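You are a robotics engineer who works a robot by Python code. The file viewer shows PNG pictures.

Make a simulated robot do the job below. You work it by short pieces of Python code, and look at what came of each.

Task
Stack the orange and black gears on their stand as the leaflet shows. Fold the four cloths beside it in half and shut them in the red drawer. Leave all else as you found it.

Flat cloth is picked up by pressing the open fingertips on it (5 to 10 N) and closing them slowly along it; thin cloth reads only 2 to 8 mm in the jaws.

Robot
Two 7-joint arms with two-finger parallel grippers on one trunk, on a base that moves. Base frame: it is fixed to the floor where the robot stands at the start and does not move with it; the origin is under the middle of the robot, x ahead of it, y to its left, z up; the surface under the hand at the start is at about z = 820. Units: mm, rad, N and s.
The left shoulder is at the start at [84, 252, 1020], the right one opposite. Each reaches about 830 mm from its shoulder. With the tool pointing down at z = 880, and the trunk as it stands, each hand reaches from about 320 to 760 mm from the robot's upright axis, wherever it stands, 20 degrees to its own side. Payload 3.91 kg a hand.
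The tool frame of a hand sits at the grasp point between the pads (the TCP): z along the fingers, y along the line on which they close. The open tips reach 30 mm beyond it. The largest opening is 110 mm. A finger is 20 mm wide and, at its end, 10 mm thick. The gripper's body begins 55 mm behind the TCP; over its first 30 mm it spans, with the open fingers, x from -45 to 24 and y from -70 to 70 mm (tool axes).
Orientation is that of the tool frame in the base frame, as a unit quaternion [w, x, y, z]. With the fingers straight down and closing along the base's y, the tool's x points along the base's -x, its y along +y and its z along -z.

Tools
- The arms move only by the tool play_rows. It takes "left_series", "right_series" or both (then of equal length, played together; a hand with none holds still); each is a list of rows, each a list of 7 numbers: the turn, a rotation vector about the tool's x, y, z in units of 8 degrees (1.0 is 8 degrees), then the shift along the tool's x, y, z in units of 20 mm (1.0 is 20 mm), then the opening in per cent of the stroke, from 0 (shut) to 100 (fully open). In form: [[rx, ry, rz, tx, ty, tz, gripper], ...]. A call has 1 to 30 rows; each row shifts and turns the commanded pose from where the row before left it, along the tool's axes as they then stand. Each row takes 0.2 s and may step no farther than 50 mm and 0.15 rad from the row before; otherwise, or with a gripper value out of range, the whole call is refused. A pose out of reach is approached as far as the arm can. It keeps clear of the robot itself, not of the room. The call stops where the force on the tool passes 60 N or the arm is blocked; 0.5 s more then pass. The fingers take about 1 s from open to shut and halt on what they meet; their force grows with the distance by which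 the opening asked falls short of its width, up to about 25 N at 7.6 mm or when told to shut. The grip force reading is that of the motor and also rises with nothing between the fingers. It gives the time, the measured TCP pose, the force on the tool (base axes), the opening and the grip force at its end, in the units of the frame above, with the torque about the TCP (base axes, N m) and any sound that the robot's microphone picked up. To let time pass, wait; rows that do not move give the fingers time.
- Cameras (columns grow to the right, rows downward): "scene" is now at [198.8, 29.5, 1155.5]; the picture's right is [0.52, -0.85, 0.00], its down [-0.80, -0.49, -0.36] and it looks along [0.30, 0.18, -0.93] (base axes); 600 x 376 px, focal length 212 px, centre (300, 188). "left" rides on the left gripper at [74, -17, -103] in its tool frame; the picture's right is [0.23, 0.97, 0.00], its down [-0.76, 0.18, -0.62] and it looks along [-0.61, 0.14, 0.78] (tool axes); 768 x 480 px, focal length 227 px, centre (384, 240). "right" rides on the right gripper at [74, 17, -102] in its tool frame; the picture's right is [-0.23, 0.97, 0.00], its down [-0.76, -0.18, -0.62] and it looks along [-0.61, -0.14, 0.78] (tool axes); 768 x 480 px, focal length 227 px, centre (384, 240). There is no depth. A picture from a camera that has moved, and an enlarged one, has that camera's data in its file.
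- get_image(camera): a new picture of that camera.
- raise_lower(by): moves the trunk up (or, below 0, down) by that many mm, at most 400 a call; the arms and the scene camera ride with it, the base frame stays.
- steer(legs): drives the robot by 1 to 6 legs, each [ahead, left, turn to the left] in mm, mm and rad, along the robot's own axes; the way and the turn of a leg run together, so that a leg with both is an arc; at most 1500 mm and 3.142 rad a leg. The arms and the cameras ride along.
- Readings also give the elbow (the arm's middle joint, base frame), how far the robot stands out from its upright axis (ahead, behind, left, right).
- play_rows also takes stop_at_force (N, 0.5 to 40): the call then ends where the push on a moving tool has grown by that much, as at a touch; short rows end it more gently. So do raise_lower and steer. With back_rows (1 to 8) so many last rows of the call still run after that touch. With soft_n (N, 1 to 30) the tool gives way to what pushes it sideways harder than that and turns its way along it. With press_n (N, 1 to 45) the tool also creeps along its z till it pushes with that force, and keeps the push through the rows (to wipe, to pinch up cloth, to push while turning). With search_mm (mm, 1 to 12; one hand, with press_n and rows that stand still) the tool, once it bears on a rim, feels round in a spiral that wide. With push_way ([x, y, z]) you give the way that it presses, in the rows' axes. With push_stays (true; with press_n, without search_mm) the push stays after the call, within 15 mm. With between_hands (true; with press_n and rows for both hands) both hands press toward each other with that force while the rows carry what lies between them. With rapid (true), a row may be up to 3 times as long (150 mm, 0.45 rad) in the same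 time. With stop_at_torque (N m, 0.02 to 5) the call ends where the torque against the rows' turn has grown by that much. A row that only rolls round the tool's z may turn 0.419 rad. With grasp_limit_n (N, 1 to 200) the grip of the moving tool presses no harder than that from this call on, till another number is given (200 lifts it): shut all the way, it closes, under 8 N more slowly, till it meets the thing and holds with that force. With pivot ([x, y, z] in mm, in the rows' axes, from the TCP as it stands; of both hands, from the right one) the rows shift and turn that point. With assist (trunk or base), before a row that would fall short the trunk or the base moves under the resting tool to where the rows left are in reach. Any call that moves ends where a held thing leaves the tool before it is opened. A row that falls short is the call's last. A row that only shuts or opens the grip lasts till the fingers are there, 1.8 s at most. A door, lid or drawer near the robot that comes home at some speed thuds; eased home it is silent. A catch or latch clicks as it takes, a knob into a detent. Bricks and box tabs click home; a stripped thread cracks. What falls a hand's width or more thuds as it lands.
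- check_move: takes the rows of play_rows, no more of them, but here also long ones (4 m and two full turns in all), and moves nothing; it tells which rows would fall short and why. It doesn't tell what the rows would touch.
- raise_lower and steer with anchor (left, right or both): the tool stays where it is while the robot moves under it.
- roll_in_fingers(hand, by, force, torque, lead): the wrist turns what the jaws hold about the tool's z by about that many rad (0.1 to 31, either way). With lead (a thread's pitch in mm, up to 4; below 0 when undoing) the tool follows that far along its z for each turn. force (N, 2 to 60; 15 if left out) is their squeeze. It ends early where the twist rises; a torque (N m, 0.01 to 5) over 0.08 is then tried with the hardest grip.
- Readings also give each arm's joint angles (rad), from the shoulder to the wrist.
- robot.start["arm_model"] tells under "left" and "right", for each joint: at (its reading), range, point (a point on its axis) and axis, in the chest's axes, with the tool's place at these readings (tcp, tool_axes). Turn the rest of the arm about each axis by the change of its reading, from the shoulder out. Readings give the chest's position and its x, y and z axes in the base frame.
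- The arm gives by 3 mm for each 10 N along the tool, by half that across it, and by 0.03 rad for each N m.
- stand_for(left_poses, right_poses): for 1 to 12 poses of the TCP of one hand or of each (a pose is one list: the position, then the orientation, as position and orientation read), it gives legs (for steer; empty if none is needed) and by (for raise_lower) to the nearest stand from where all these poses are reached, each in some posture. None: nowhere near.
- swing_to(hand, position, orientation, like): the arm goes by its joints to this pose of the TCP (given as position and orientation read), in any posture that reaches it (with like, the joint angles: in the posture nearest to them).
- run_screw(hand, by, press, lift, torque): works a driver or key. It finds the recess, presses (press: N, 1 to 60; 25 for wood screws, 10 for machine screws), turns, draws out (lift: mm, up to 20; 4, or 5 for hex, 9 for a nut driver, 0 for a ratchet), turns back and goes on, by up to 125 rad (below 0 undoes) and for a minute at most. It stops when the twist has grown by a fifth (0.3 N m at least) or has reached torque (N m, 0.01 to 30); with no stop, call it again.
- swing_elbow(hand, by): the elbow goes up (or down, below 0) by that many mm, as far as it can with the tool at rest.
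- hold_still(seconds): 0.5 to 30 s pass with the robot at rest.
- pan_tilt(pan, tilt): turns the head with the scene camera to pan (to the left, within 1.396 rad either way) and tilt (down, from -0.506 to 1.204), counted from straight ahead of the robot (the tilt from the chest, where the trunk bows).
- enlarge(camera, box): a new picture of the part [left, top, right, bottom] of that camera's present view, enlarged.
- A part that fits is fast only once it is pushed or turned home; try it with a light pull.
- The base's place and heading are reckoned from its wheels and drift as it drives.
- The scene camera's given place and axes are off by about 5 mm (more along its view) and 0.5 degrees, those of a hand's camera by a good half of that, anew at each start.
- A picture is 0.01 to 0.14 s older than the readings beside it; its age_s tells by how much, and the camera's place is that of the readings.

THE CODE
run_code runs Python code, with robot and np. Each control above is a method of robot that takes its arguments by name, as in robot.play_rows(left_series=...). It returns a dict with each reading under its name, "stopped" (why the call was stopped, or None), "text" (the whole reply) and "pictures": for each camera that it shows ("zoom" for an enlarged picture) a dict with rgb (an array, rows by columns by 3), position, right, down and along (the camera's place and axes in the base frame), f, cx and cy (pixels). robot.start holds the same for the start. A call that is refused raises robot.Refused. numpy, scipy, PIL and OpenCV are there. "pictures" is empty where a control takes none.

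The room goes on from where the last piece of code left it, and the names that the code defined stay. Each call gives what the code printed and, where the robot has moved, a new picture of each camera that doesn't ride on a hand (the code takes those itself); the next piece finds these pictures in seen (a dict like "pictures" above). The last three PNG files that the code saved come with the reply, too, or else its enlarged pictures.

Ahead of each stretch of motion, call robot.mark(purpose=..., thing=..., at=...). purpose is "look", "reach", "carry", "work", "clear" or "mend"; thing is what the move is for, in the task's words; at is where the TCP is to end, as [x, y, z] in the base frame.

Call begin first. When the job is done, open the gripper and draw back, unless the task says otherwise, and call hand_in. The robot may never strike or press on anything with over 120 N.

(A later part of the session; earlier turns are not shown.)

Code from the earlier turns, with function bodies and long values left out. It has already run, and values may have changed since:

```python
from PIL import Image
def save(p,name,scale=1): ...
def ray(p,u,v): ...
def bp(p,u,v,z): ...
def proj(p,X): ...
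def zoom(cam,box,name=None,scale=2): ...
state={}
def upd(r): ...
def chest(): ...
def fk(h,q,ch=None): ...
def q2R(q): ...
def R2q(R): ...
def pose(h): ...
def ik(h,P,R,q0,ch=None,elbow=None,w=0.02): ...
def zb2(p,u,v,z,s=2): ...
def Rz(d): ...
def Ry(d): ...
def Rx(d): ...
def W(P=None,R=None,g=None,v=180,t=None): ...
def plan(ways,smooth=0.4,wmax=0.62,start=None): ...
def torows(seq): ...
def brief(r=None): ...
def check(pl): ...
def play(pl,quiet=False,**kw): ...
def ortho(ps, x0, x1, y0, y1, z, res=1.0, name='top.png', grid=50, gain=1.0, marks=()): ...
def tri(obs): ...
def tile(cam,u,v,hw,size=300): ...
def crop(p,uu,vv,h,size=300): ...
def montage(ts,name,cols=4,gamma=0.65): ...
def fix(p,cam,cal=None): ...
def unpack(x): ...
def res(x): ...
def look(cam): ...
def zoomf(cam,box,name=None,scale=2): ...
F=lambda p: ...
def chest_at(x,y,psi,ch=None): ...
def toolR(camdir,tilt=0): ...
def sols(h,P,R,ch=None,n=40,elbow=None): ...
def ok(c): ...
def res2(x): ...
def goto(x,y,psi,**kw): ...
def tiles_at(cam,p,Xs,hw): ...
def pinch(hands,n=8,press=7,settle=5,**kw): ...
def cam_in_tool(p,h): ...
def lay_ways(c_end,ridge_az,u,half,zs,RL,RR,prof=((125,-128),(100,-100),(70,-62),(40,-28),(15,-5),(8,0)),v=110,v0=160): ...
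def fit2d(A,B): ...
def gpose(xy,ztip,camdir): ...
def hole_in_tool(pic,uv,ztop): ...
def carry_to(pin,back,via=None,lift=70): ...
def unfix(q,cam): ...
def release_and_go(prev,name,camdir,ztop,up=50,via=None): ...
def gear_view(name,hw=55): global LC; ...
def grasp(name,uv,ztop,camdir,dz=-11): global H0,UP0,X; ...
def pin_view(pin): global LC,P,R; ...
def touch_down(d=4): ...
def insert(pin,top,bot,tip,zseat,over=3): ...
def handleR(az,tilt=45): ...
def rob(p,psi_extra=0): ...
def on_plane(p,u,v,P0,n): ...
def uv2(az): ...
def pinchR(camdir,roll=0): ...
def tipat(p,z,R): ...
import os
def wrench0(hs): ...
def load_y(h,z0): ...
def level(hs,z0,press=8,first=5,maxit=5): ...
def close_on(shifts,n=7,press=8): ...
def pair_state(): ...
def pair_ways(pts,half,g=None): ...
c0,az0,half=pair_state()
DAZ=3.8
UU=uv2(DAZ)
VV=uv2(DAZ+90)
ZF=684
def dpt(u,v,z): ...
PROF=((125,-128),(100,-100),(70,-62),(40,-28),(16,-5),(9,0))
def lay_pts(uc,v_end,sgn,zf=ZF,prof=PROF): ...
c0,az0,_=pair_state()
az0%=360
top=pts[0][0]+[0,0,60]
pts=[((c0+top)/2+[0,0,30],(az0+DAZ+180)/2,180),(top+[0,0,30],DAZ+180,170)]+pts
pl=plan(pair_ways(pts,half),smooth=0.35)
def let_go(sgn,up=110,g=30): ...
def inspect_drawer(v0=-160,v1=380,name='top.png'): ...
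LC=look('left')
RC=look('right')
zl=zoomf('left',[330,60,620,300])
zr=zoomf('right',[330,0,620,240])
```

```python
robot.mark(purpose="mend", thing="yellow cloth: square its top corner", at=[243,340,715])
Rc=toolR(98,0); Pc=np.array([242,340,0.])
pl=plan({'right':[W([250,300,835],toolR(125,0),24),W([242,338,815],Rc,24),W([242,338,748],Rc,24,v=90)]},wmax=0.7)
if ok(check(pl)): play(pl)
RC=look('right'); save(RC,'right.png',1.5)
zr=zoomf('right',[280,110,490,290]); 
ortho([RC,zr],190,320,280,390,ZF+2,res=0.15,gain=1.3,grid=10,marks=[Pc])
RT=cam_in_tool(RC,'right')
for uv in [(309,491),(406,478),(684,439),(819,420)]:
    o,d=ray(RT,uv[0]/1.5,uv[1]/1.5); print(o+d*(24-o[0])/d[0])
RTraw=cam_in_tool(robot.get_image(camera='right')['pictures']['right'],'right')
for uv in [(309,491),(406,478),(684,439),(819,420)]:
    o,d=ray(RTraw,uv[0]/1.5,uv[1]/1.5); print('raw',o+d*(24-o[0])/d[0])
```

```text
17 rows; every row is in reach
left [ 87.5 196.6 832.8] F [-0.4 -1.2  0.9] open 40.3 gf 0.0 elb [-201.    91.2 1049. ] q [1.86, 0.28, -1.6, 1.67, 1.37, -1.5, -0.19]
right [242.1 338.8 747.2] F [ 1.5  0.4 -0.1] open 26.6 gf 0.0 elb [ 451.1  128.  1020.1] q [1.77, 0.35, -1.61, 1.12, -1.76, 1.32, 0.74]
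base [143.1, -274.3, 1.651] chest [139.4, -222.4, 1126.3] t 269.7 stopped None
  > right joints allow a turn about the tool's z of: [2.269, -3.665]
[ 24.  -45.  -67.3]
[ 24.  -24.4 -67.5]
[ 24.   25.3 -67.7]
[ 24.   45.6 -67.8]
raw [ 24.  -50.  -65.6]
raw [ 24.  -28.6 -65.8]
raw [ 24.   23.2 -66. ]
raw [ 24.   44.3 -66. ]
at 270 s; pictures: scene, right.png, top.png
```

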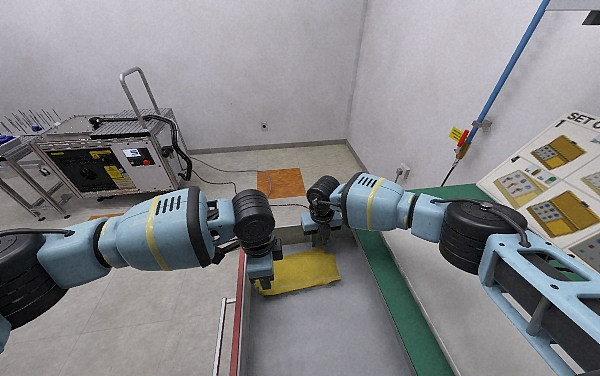

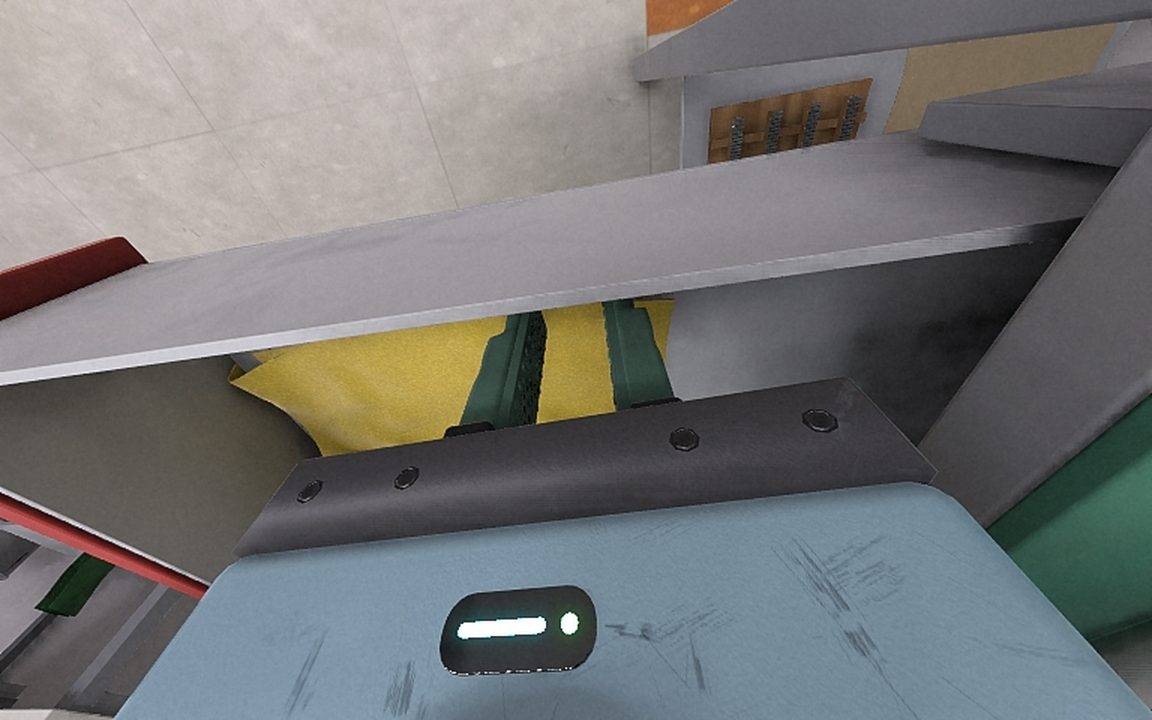

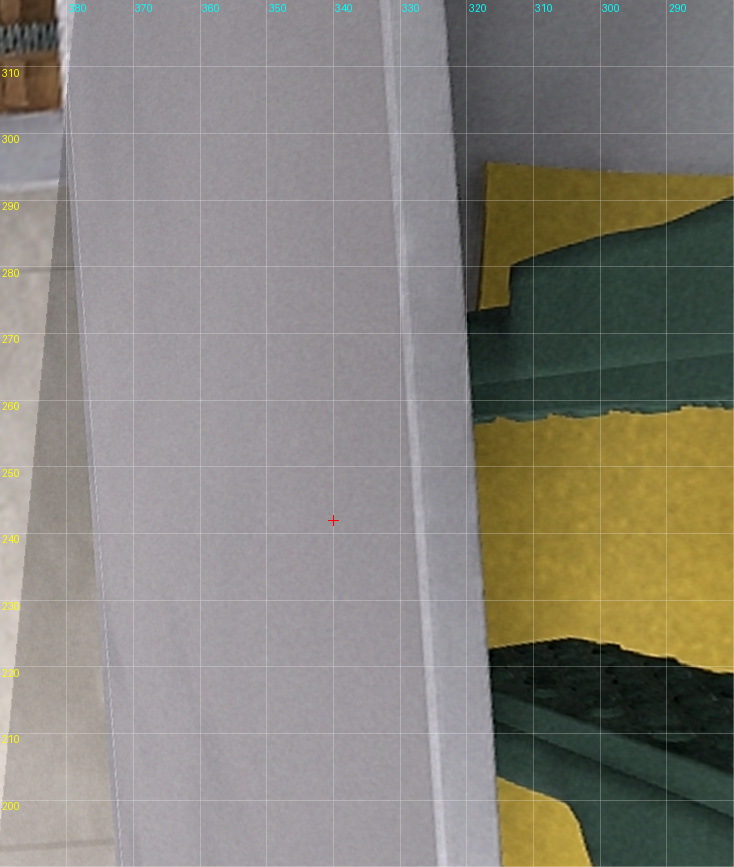

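```python
ZF=690
z0=wrench0(['right'])
r=play(plan({'right':[W([240,337,726],Rc,24,v=60)]},smooth=0.3),quiet=True); print(state['right_force'])
print(level(['right'],z0,press=7))
r=close_on({'right':0},n=5,press=7)
zoom('scene',[240,215,370,305],'z1.png')
```

```text
[1.2, 0.0, -0.2]
0 right load at -0.72 Fz 8.0 z 716.5 roll so far 0.0
1 right load at -0.76 Fz 6.0 z 716.5 roll so far 0.009
2 right load at -0.61 Fz 5.9 z 716.5 roll so far 0.018
3 right load at 0.71 Fz 6.2 z 716.5 roll so far 0.027
4 right load at 0.58 Fz 7.4 z 716.4 roll so far 0.022
5 right load at 0.58 Fz 7.4 z 716.4 roll so far 0.018
(False, {'right': 0.017999999999999995})
left [ 87.4 196.1 833.1] F [-0.6 -1.3  1.1] open 40.3 gf 0.0 elb [-201.    91.2 1049. ] q [1.86, 0.28, -1.6, 1.67, 1.37, -1.5, -0.19]
right [238.8 337.7 716.3] F [ 0.2 -0.4  7.2] open 0.0 gf 17.9 elb [ 442.9  123.  1003. ] q [1.71, 0.32, -1.61, 1.05, -1.78, 1.25, 0.7]
base [143.1, -274.3, 1.651] chest [139.3, -223.2, 1126.5] t 278.6 stopped None
  > left_mean force: [-0.35, -1.28, 1.22]
  > right_mean force: [1.17, -0.48, 6.96]
  > right joints allow a turn about the tool's z of: [2.269, -3.665]
at 279 s; pictures: scene, z1.png
```

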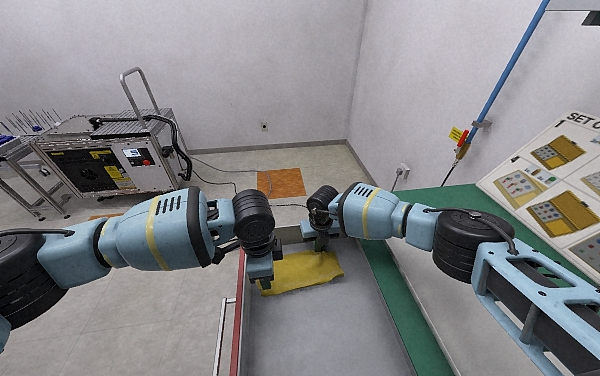

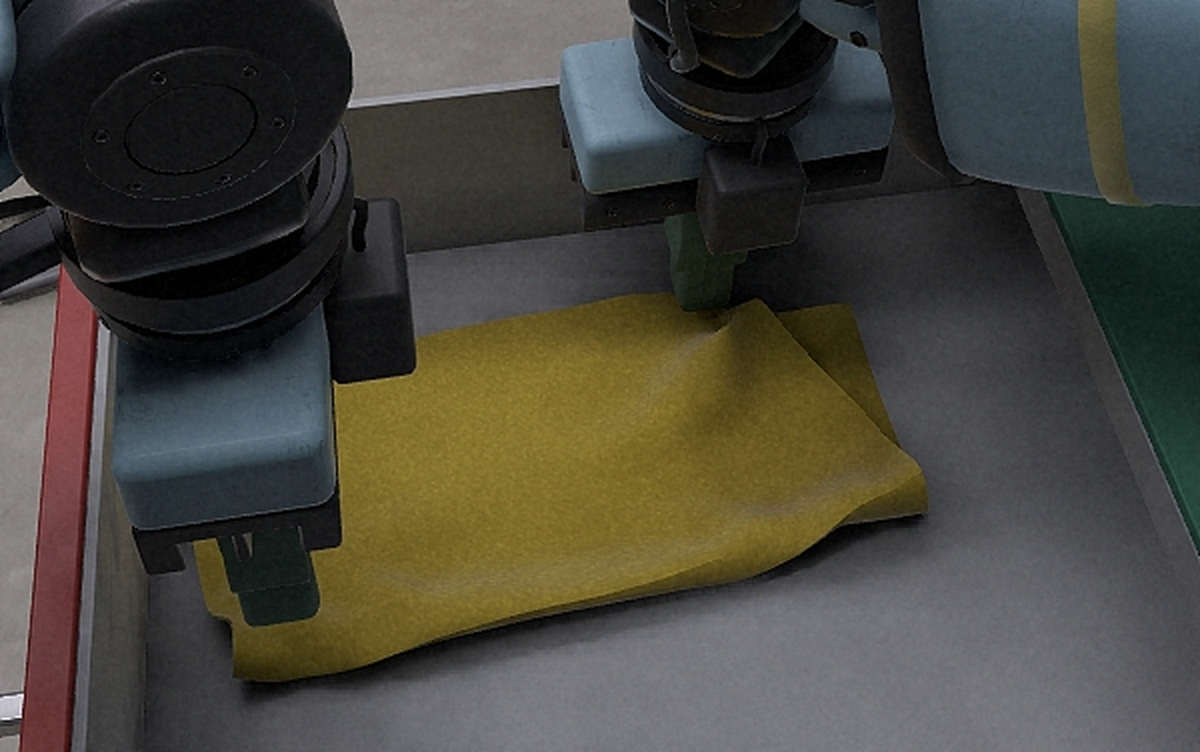

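```python
S=look('scene'); z1=zoomf('scene',[295,232,355,280],'z1.png')
LC=look('left'); save(LC,'left.png',1.5)
zs=zoomf('scene',[250,230,360,300])
ortho([S,zs],10,330,180,390,689,res=0.35,gain=1.4,grid=20);
```

```text
at 279 s; pictures: z1.png, left.png, top.png
```

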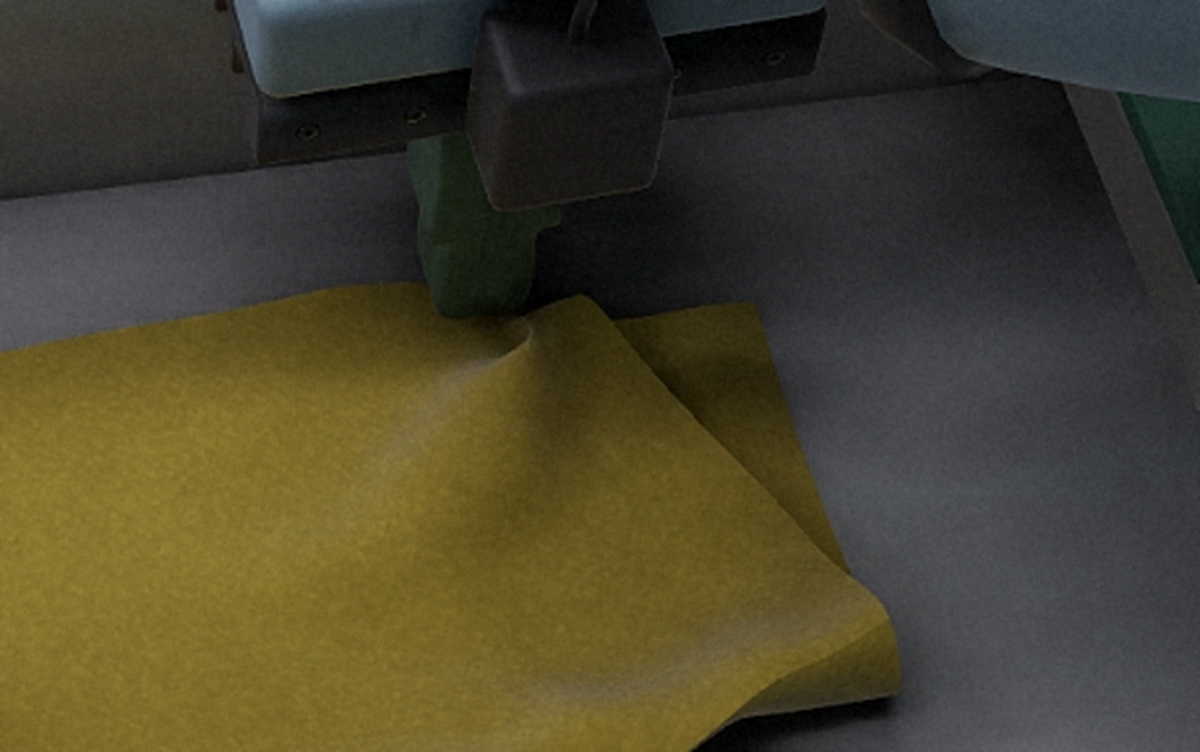

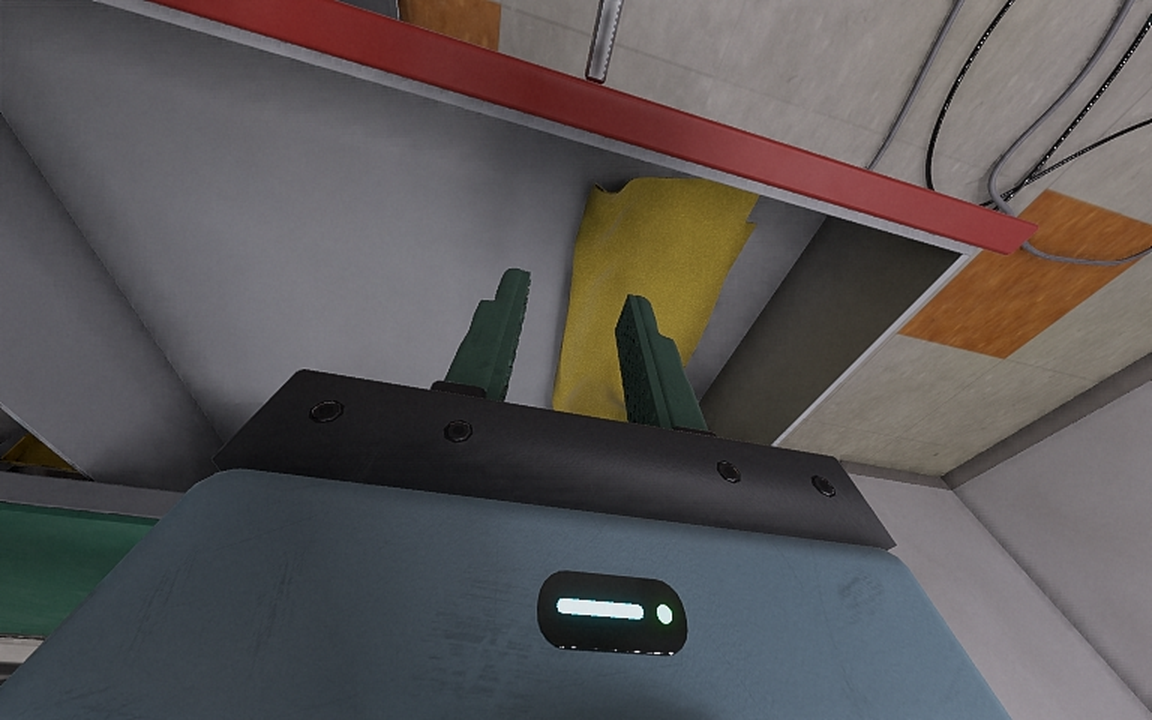

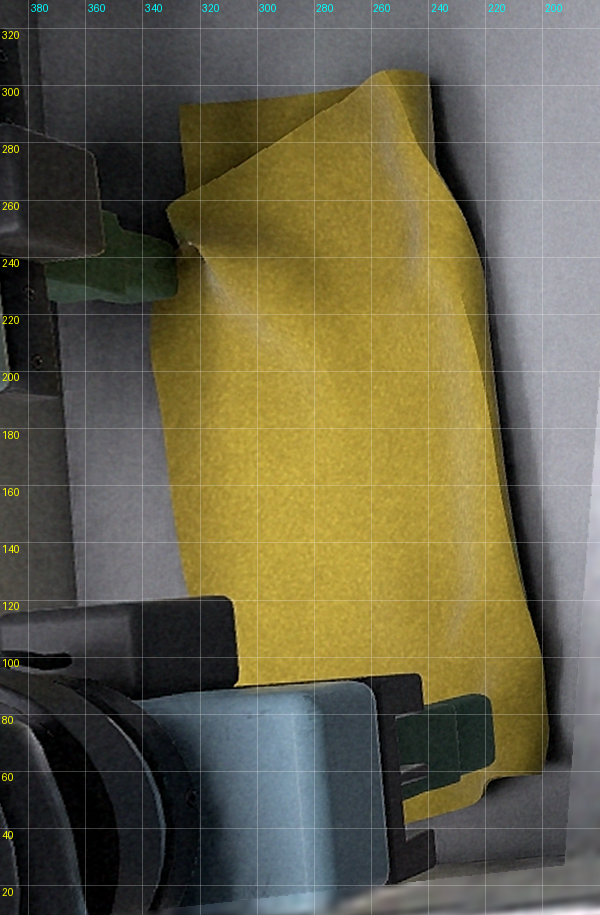

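```python
Pp,Rp=pose('right')
r=play(plan({'right':[W(Pp+[0,0,12],Rp,0,v=50),W(Pp+[-4,-8,38],Rp,27,v=60)]},smooth=0.2),quiet=True)
S=look('scene'); z1=zoomf('scene',[295,232,355,280],'z1.png')
zs=zoomf('scene',[250,230,360,300])
ortho([S,zs,z1],10,330,180,390,689,res=0.35,gain=1.4,grid=20); RC=look('right'); zoom('right',[130,150,520,330],'z2.png',1.5)
```

```text
at 280 s; pictures: scene, z1.png, top.png, z2.png
```

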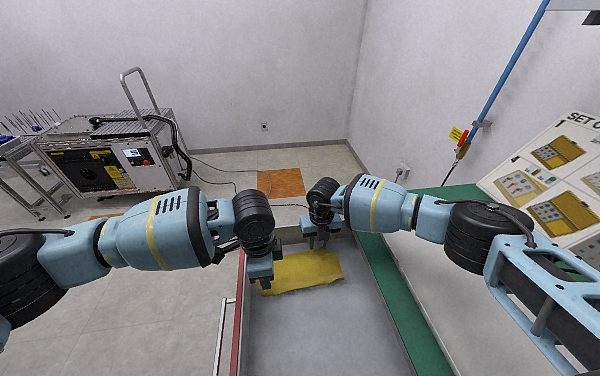

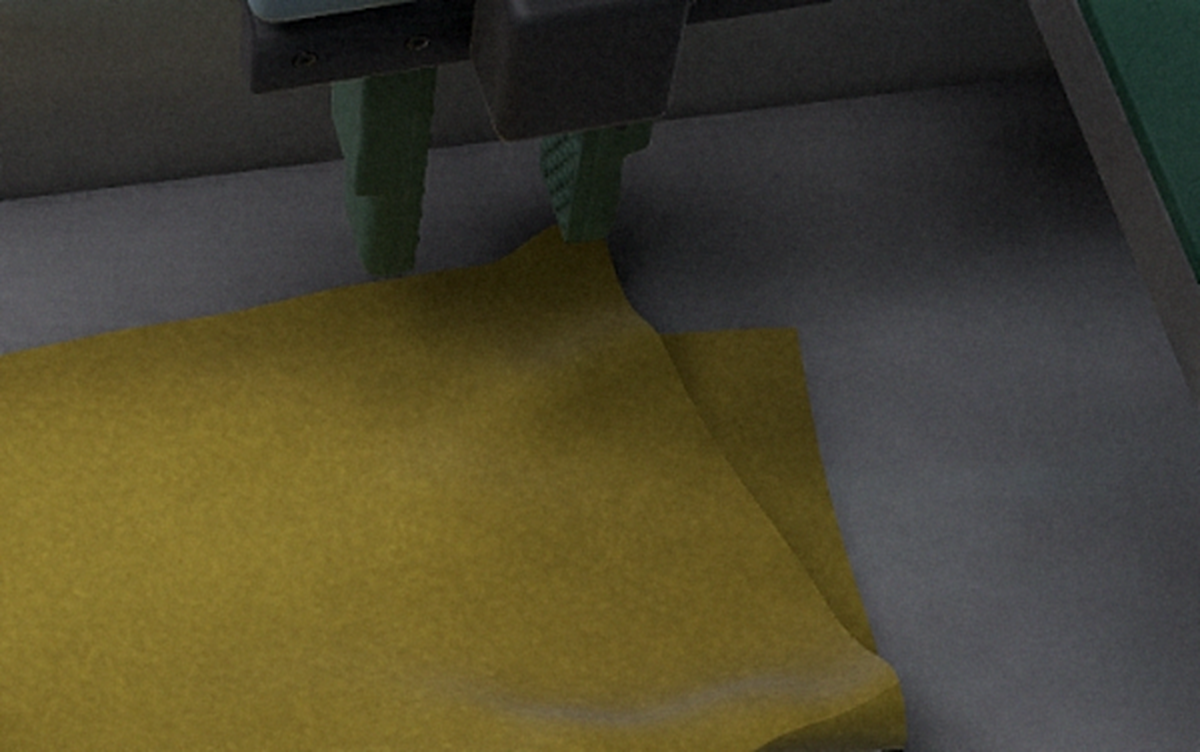

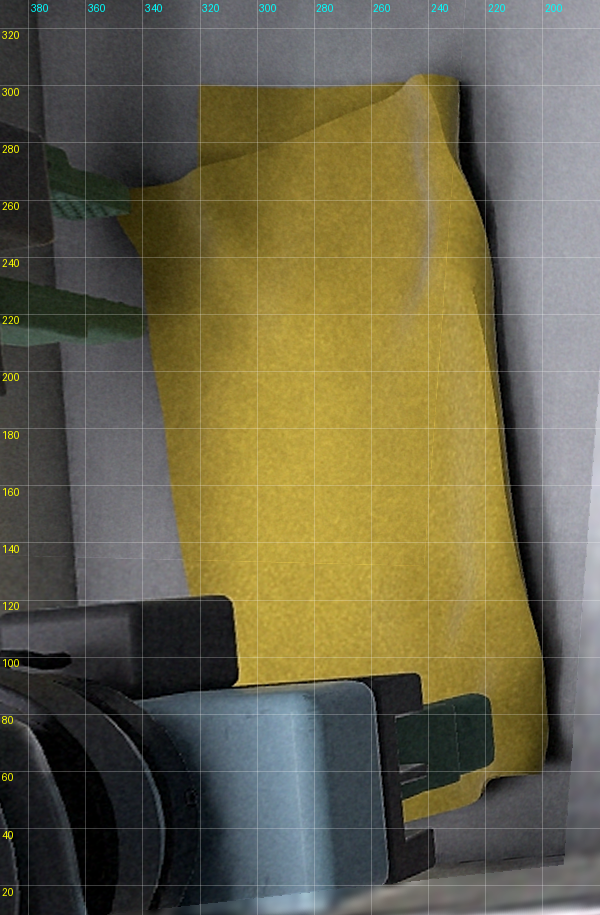

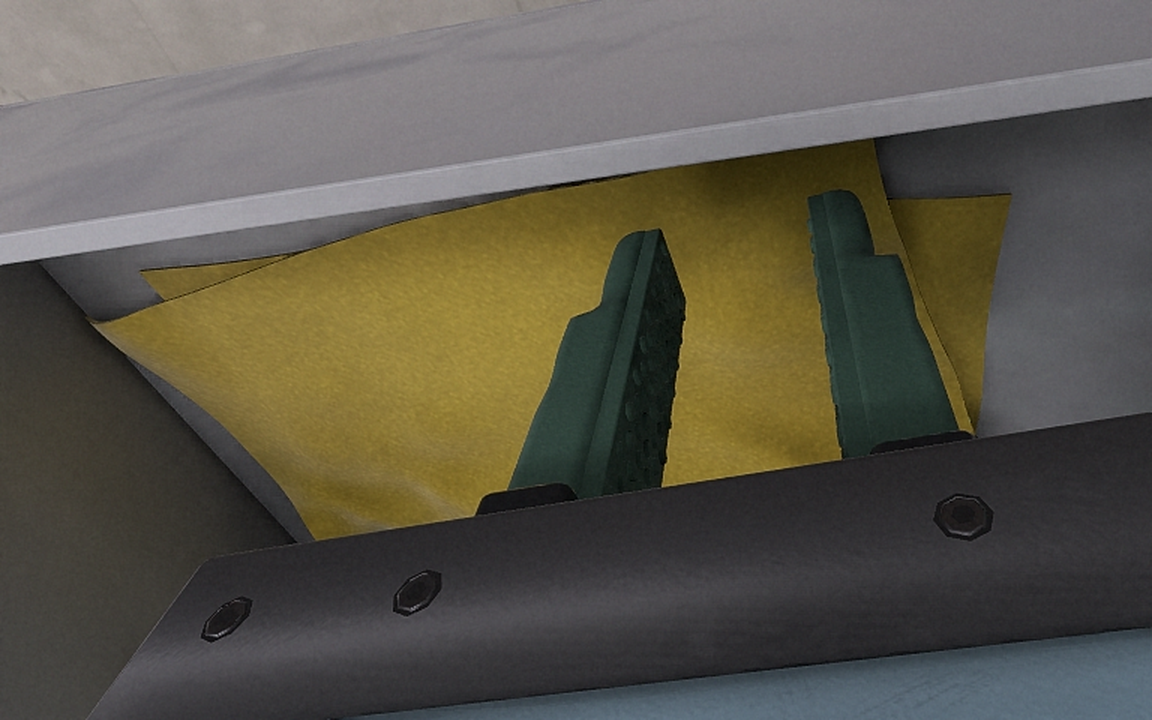

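```python
Rq=toolR(98,0)
r=play(plan({'right':[W([260,275,745],Rq,27,v=110),W([262,268,726],Rq,27,v=60),W([263,260,721],Rq,27,v=30),W([267,228,721],Rq,27,v=30)]},smooth=0.2))
S=look('scene'); z1=zoomf('scene',[295,232,365,300],'z1.png')
zs=zoomf('scene',[250,230,360,300])
ortho([S,zs,z1],10,330,180,390,689,res=0.35,gain=1.4,grid=20); RC=look('right'); zoom('right',[130,60,560,330],'z2.png',1.5)
```

```text
left [ 87.5 196.5 832.8] F [-0.2 -1.2  1.3] open 40.3 gf 0.1 elb [-201.    91.2 1049. ] q [1.86, 0.28, -1.6, 1.67, 1.37, -1.5, -0.19]
right [267.  227.2 720.8] F [ 1.7  0.1 -0.2] open 30.2 gf 0.2 elb [ 530.8   94.9 1004. ] q [1.68, 0.59, -1.67, 1.66, -1.93, 1.29, 1.07]
base [143.1, -274.3, 1.651] chest [139.5, -222.6, 1126.5] t 283.0 stopped None
  > right joints allow a turn about the tool's z of: [2.618, -4.014]
at 283 s; pictures: scene, z1.png, top.png, z2.png
```

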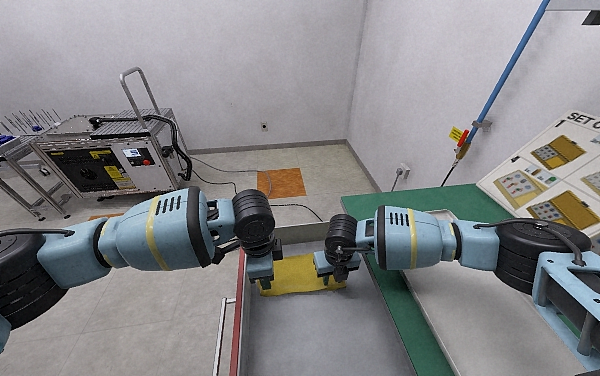

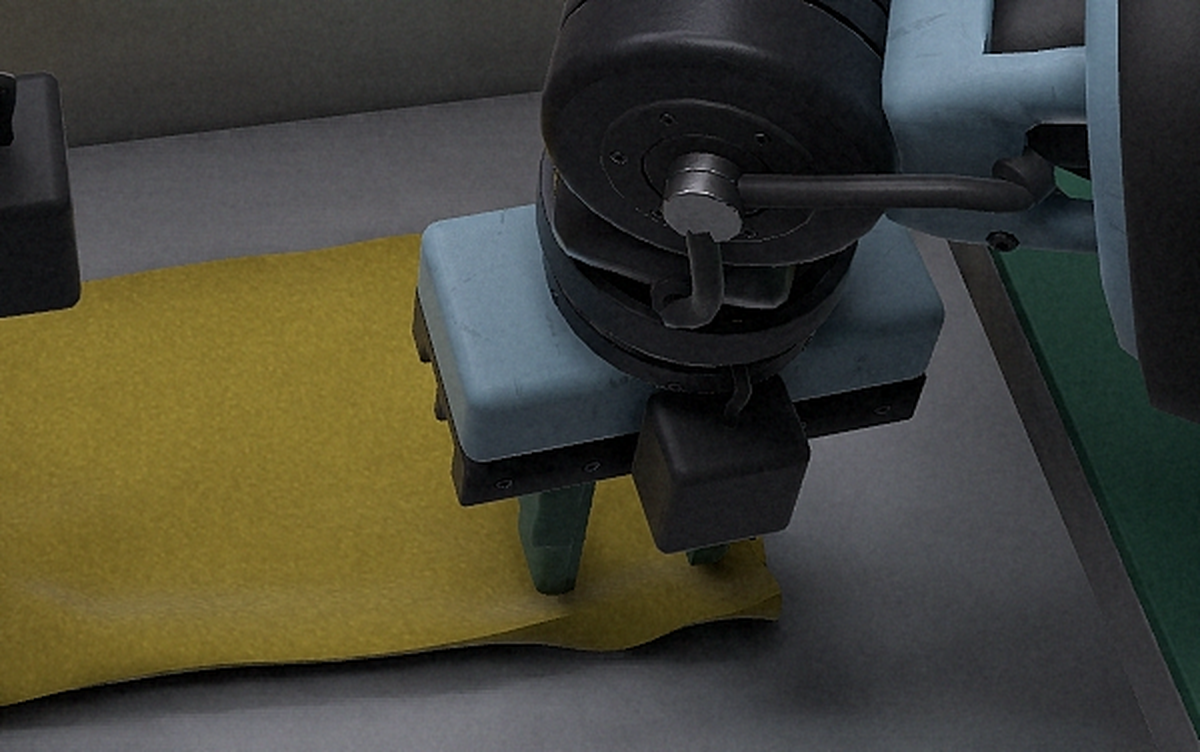

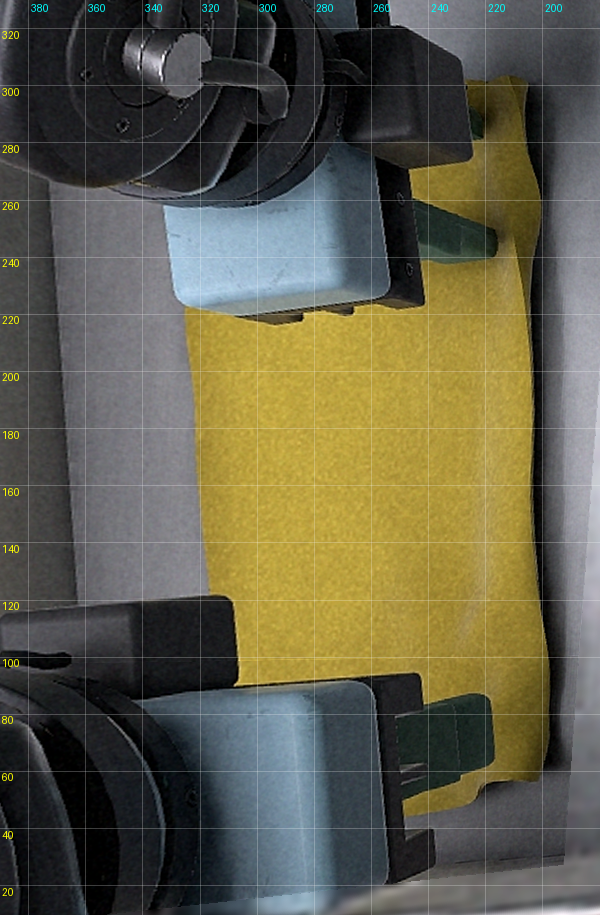

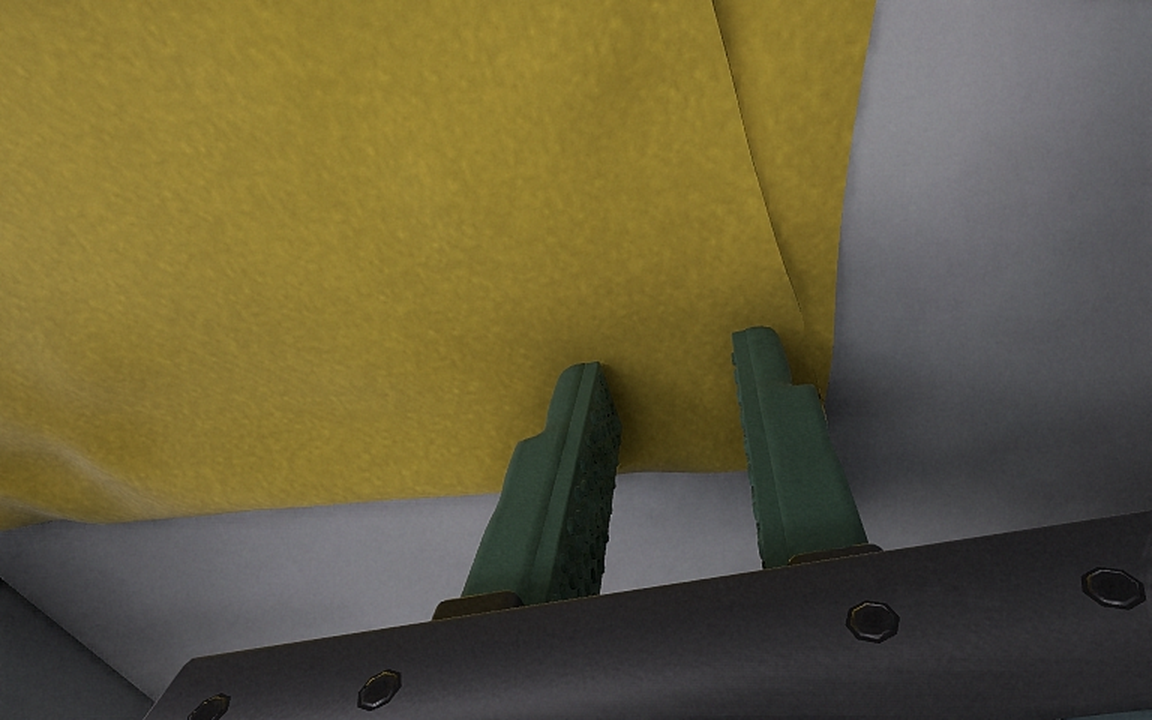

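```python
save(RC,'right.png',1.5); ortho([RC],10,330,180,390,689,res=0.35,gain=1.2,grid=20);
```

```text
at 283 s; pictures: right.png, top.png
```

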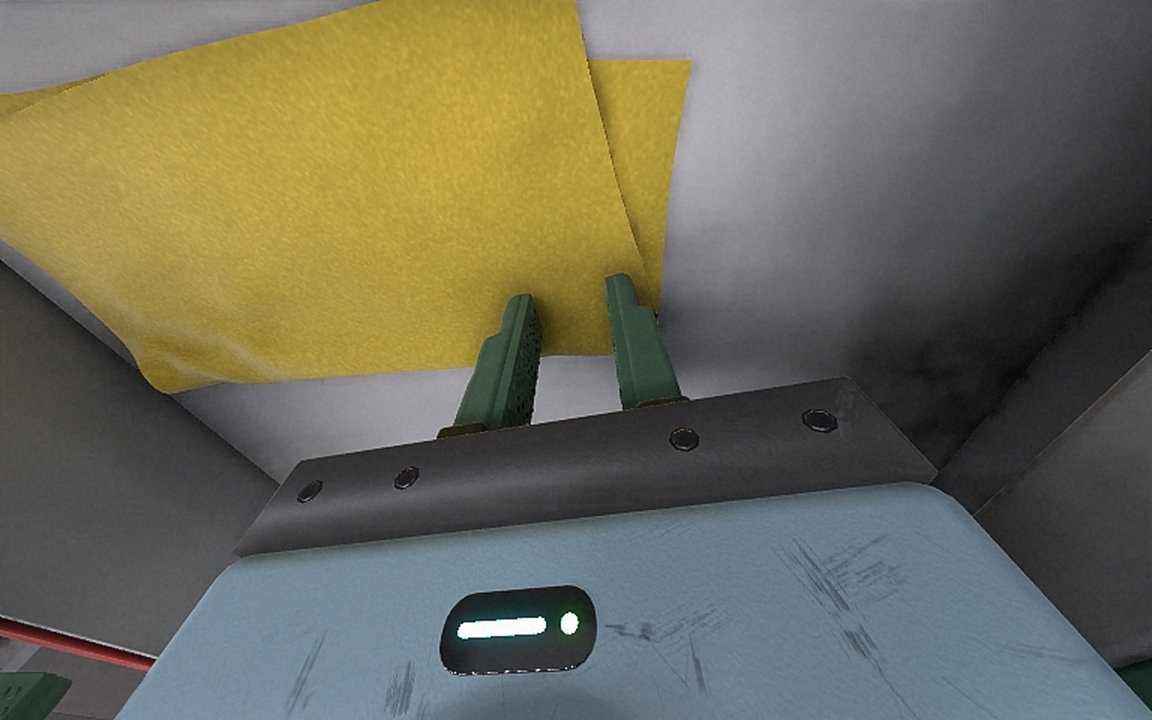

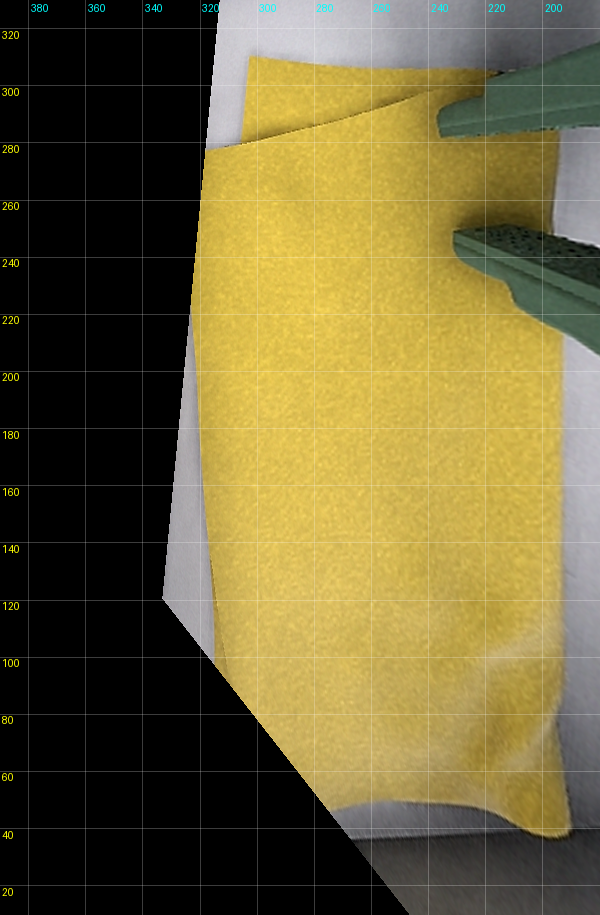

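```python
Rm=toolR(186,0)
pl=plan({'right':[W([265,230,745],Rq,27,v=70),W([255,275,770],toolR(140,0),27),W([259,315,765],Rm,27),W([260,317,752],Rm,27,v=70)]},wmax=0.7,smooth=0.3)
if ok(check(pl)): play(pl)
RC=look('right'); zr=zoomf('right',[280,110,520,300],'z2.png',1.5)
ortho([RC,zr],190,330,260,380,687.5,res=0.15,gain=1.3,grid=10);
```

```text
16 rows; every row is in reach
left [ 87.5 196.5 832.8] F [-0.5 -1.2  1.2] open 40.3 gf 0.0 elb [-201.    91.2 1049. ] q [1.86, 0.28, -1.6, 1.66, 1.37, -1.5, -0.19]
right [257.9 317.4 751.9] F [ 1.5 -0.1  0.2] open 30.2 gf 0.1 elb [ 478.9  124.8 1033.1] q [1.81, 0.43, -1.69, 1.27, -1.73, 1.29, -0.72]
base [143.1, -274.3, 1.651] chest [139.5, -222.6, 1126.7] t 286.6 stopped None
  > right joints allow a turn about the tool's z of: [3.665, -2.269]
at 287 s; pictures: scene, z2.png, top.png
```

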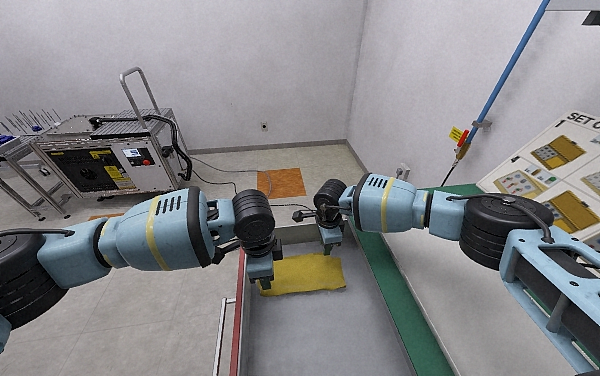

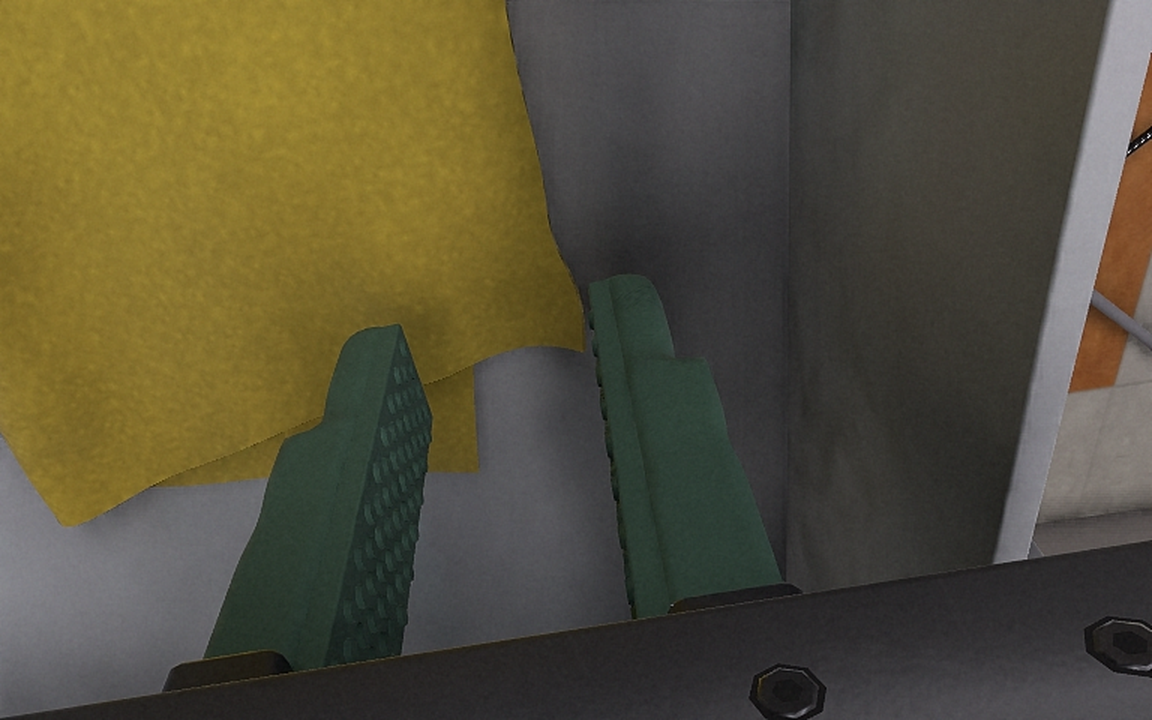

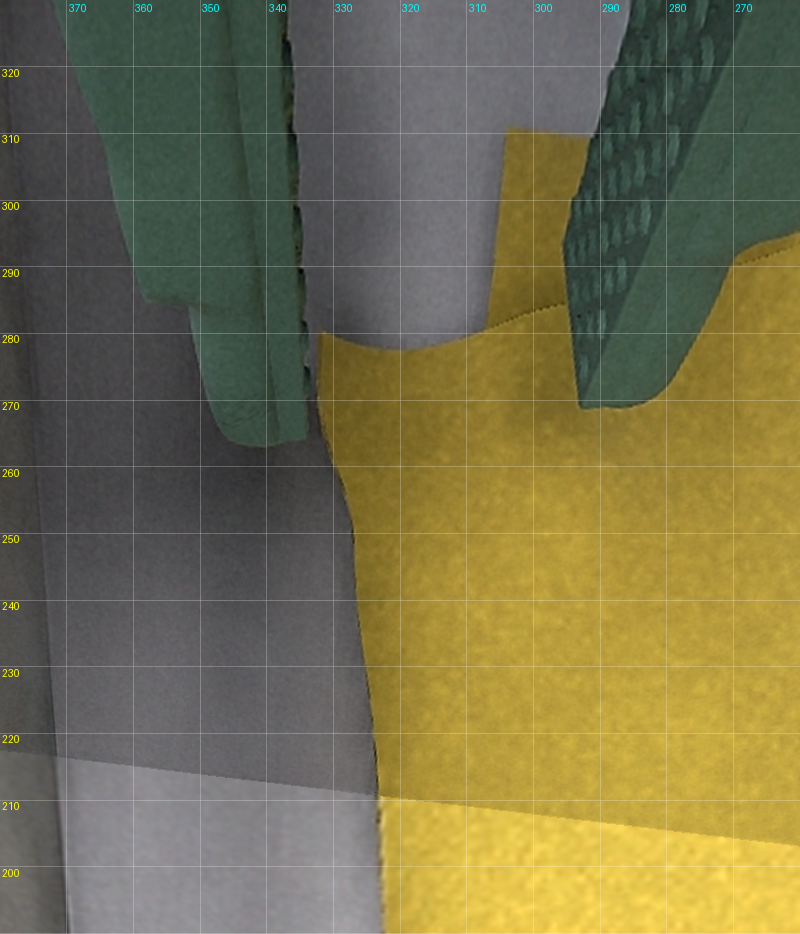

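```python
print('wall top inner',bp(zr,1095/1.5,100/1.5,775),bp(zr,1005/1.5,520/1.5,775),'floor line',bp(zr,791/1.5,100/1.5,686),bp(zr,786/1.5,560/1.5,686))
Rm2=toolR(185,0)@Rx(2.5); z0=wrench0(['right'])
r=play(plan({'right':[W(tipat([266,315.5],691,Rm2),Rm2,24.5,v=45)]},smooth=0.3),quiet=True,stop_at_force=4); print(r['stopped'],state['right_force'],state['right_position'],state['right_opening'])
if not r['stopped']: print(level(['right'],z0,press=7,maxit=3))
zoom('right',[320,140,450,230],'z2.png',1.5);
```

```text
wall top inner [209.5 375.6 775. ] [258.2 379.4 775. ] floor line [233.1 373.3 686. ] [351.4 381.4 686. ]
stopped in row 6 (right hand): the force on the tool changed by as much as was asked; the commanded pose now lies on the row's line, as far along as the tool got [0.0, -0.7, 0.3] [265.0, 316.7, 726.4] 27.2
at 289 s; pictures: scene, z2.png
```

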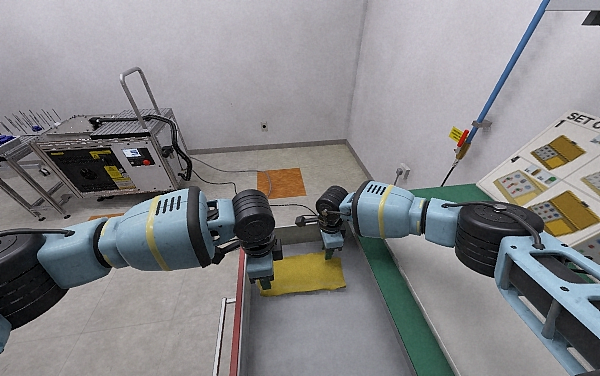

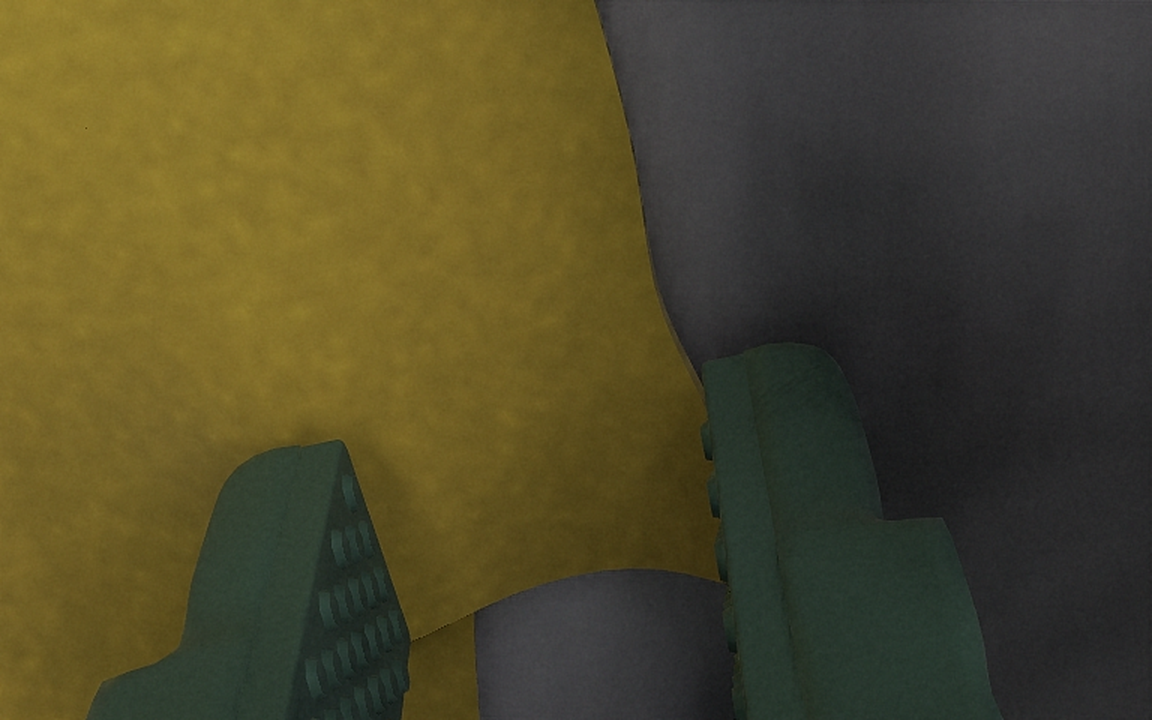

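```python
print(PROF)
p=look('right'); save(p,'r.png',1.5)
p=look('left'); save(p,'l.png',1.5)
p=look('scene'); save(p,'s.png',2)
```

```text
((125, -128), (100, -100), (70, -62), (40, -28), (16, -5), (9, 0))
at 289 s; pictures: r.png, l.png, s.png
```

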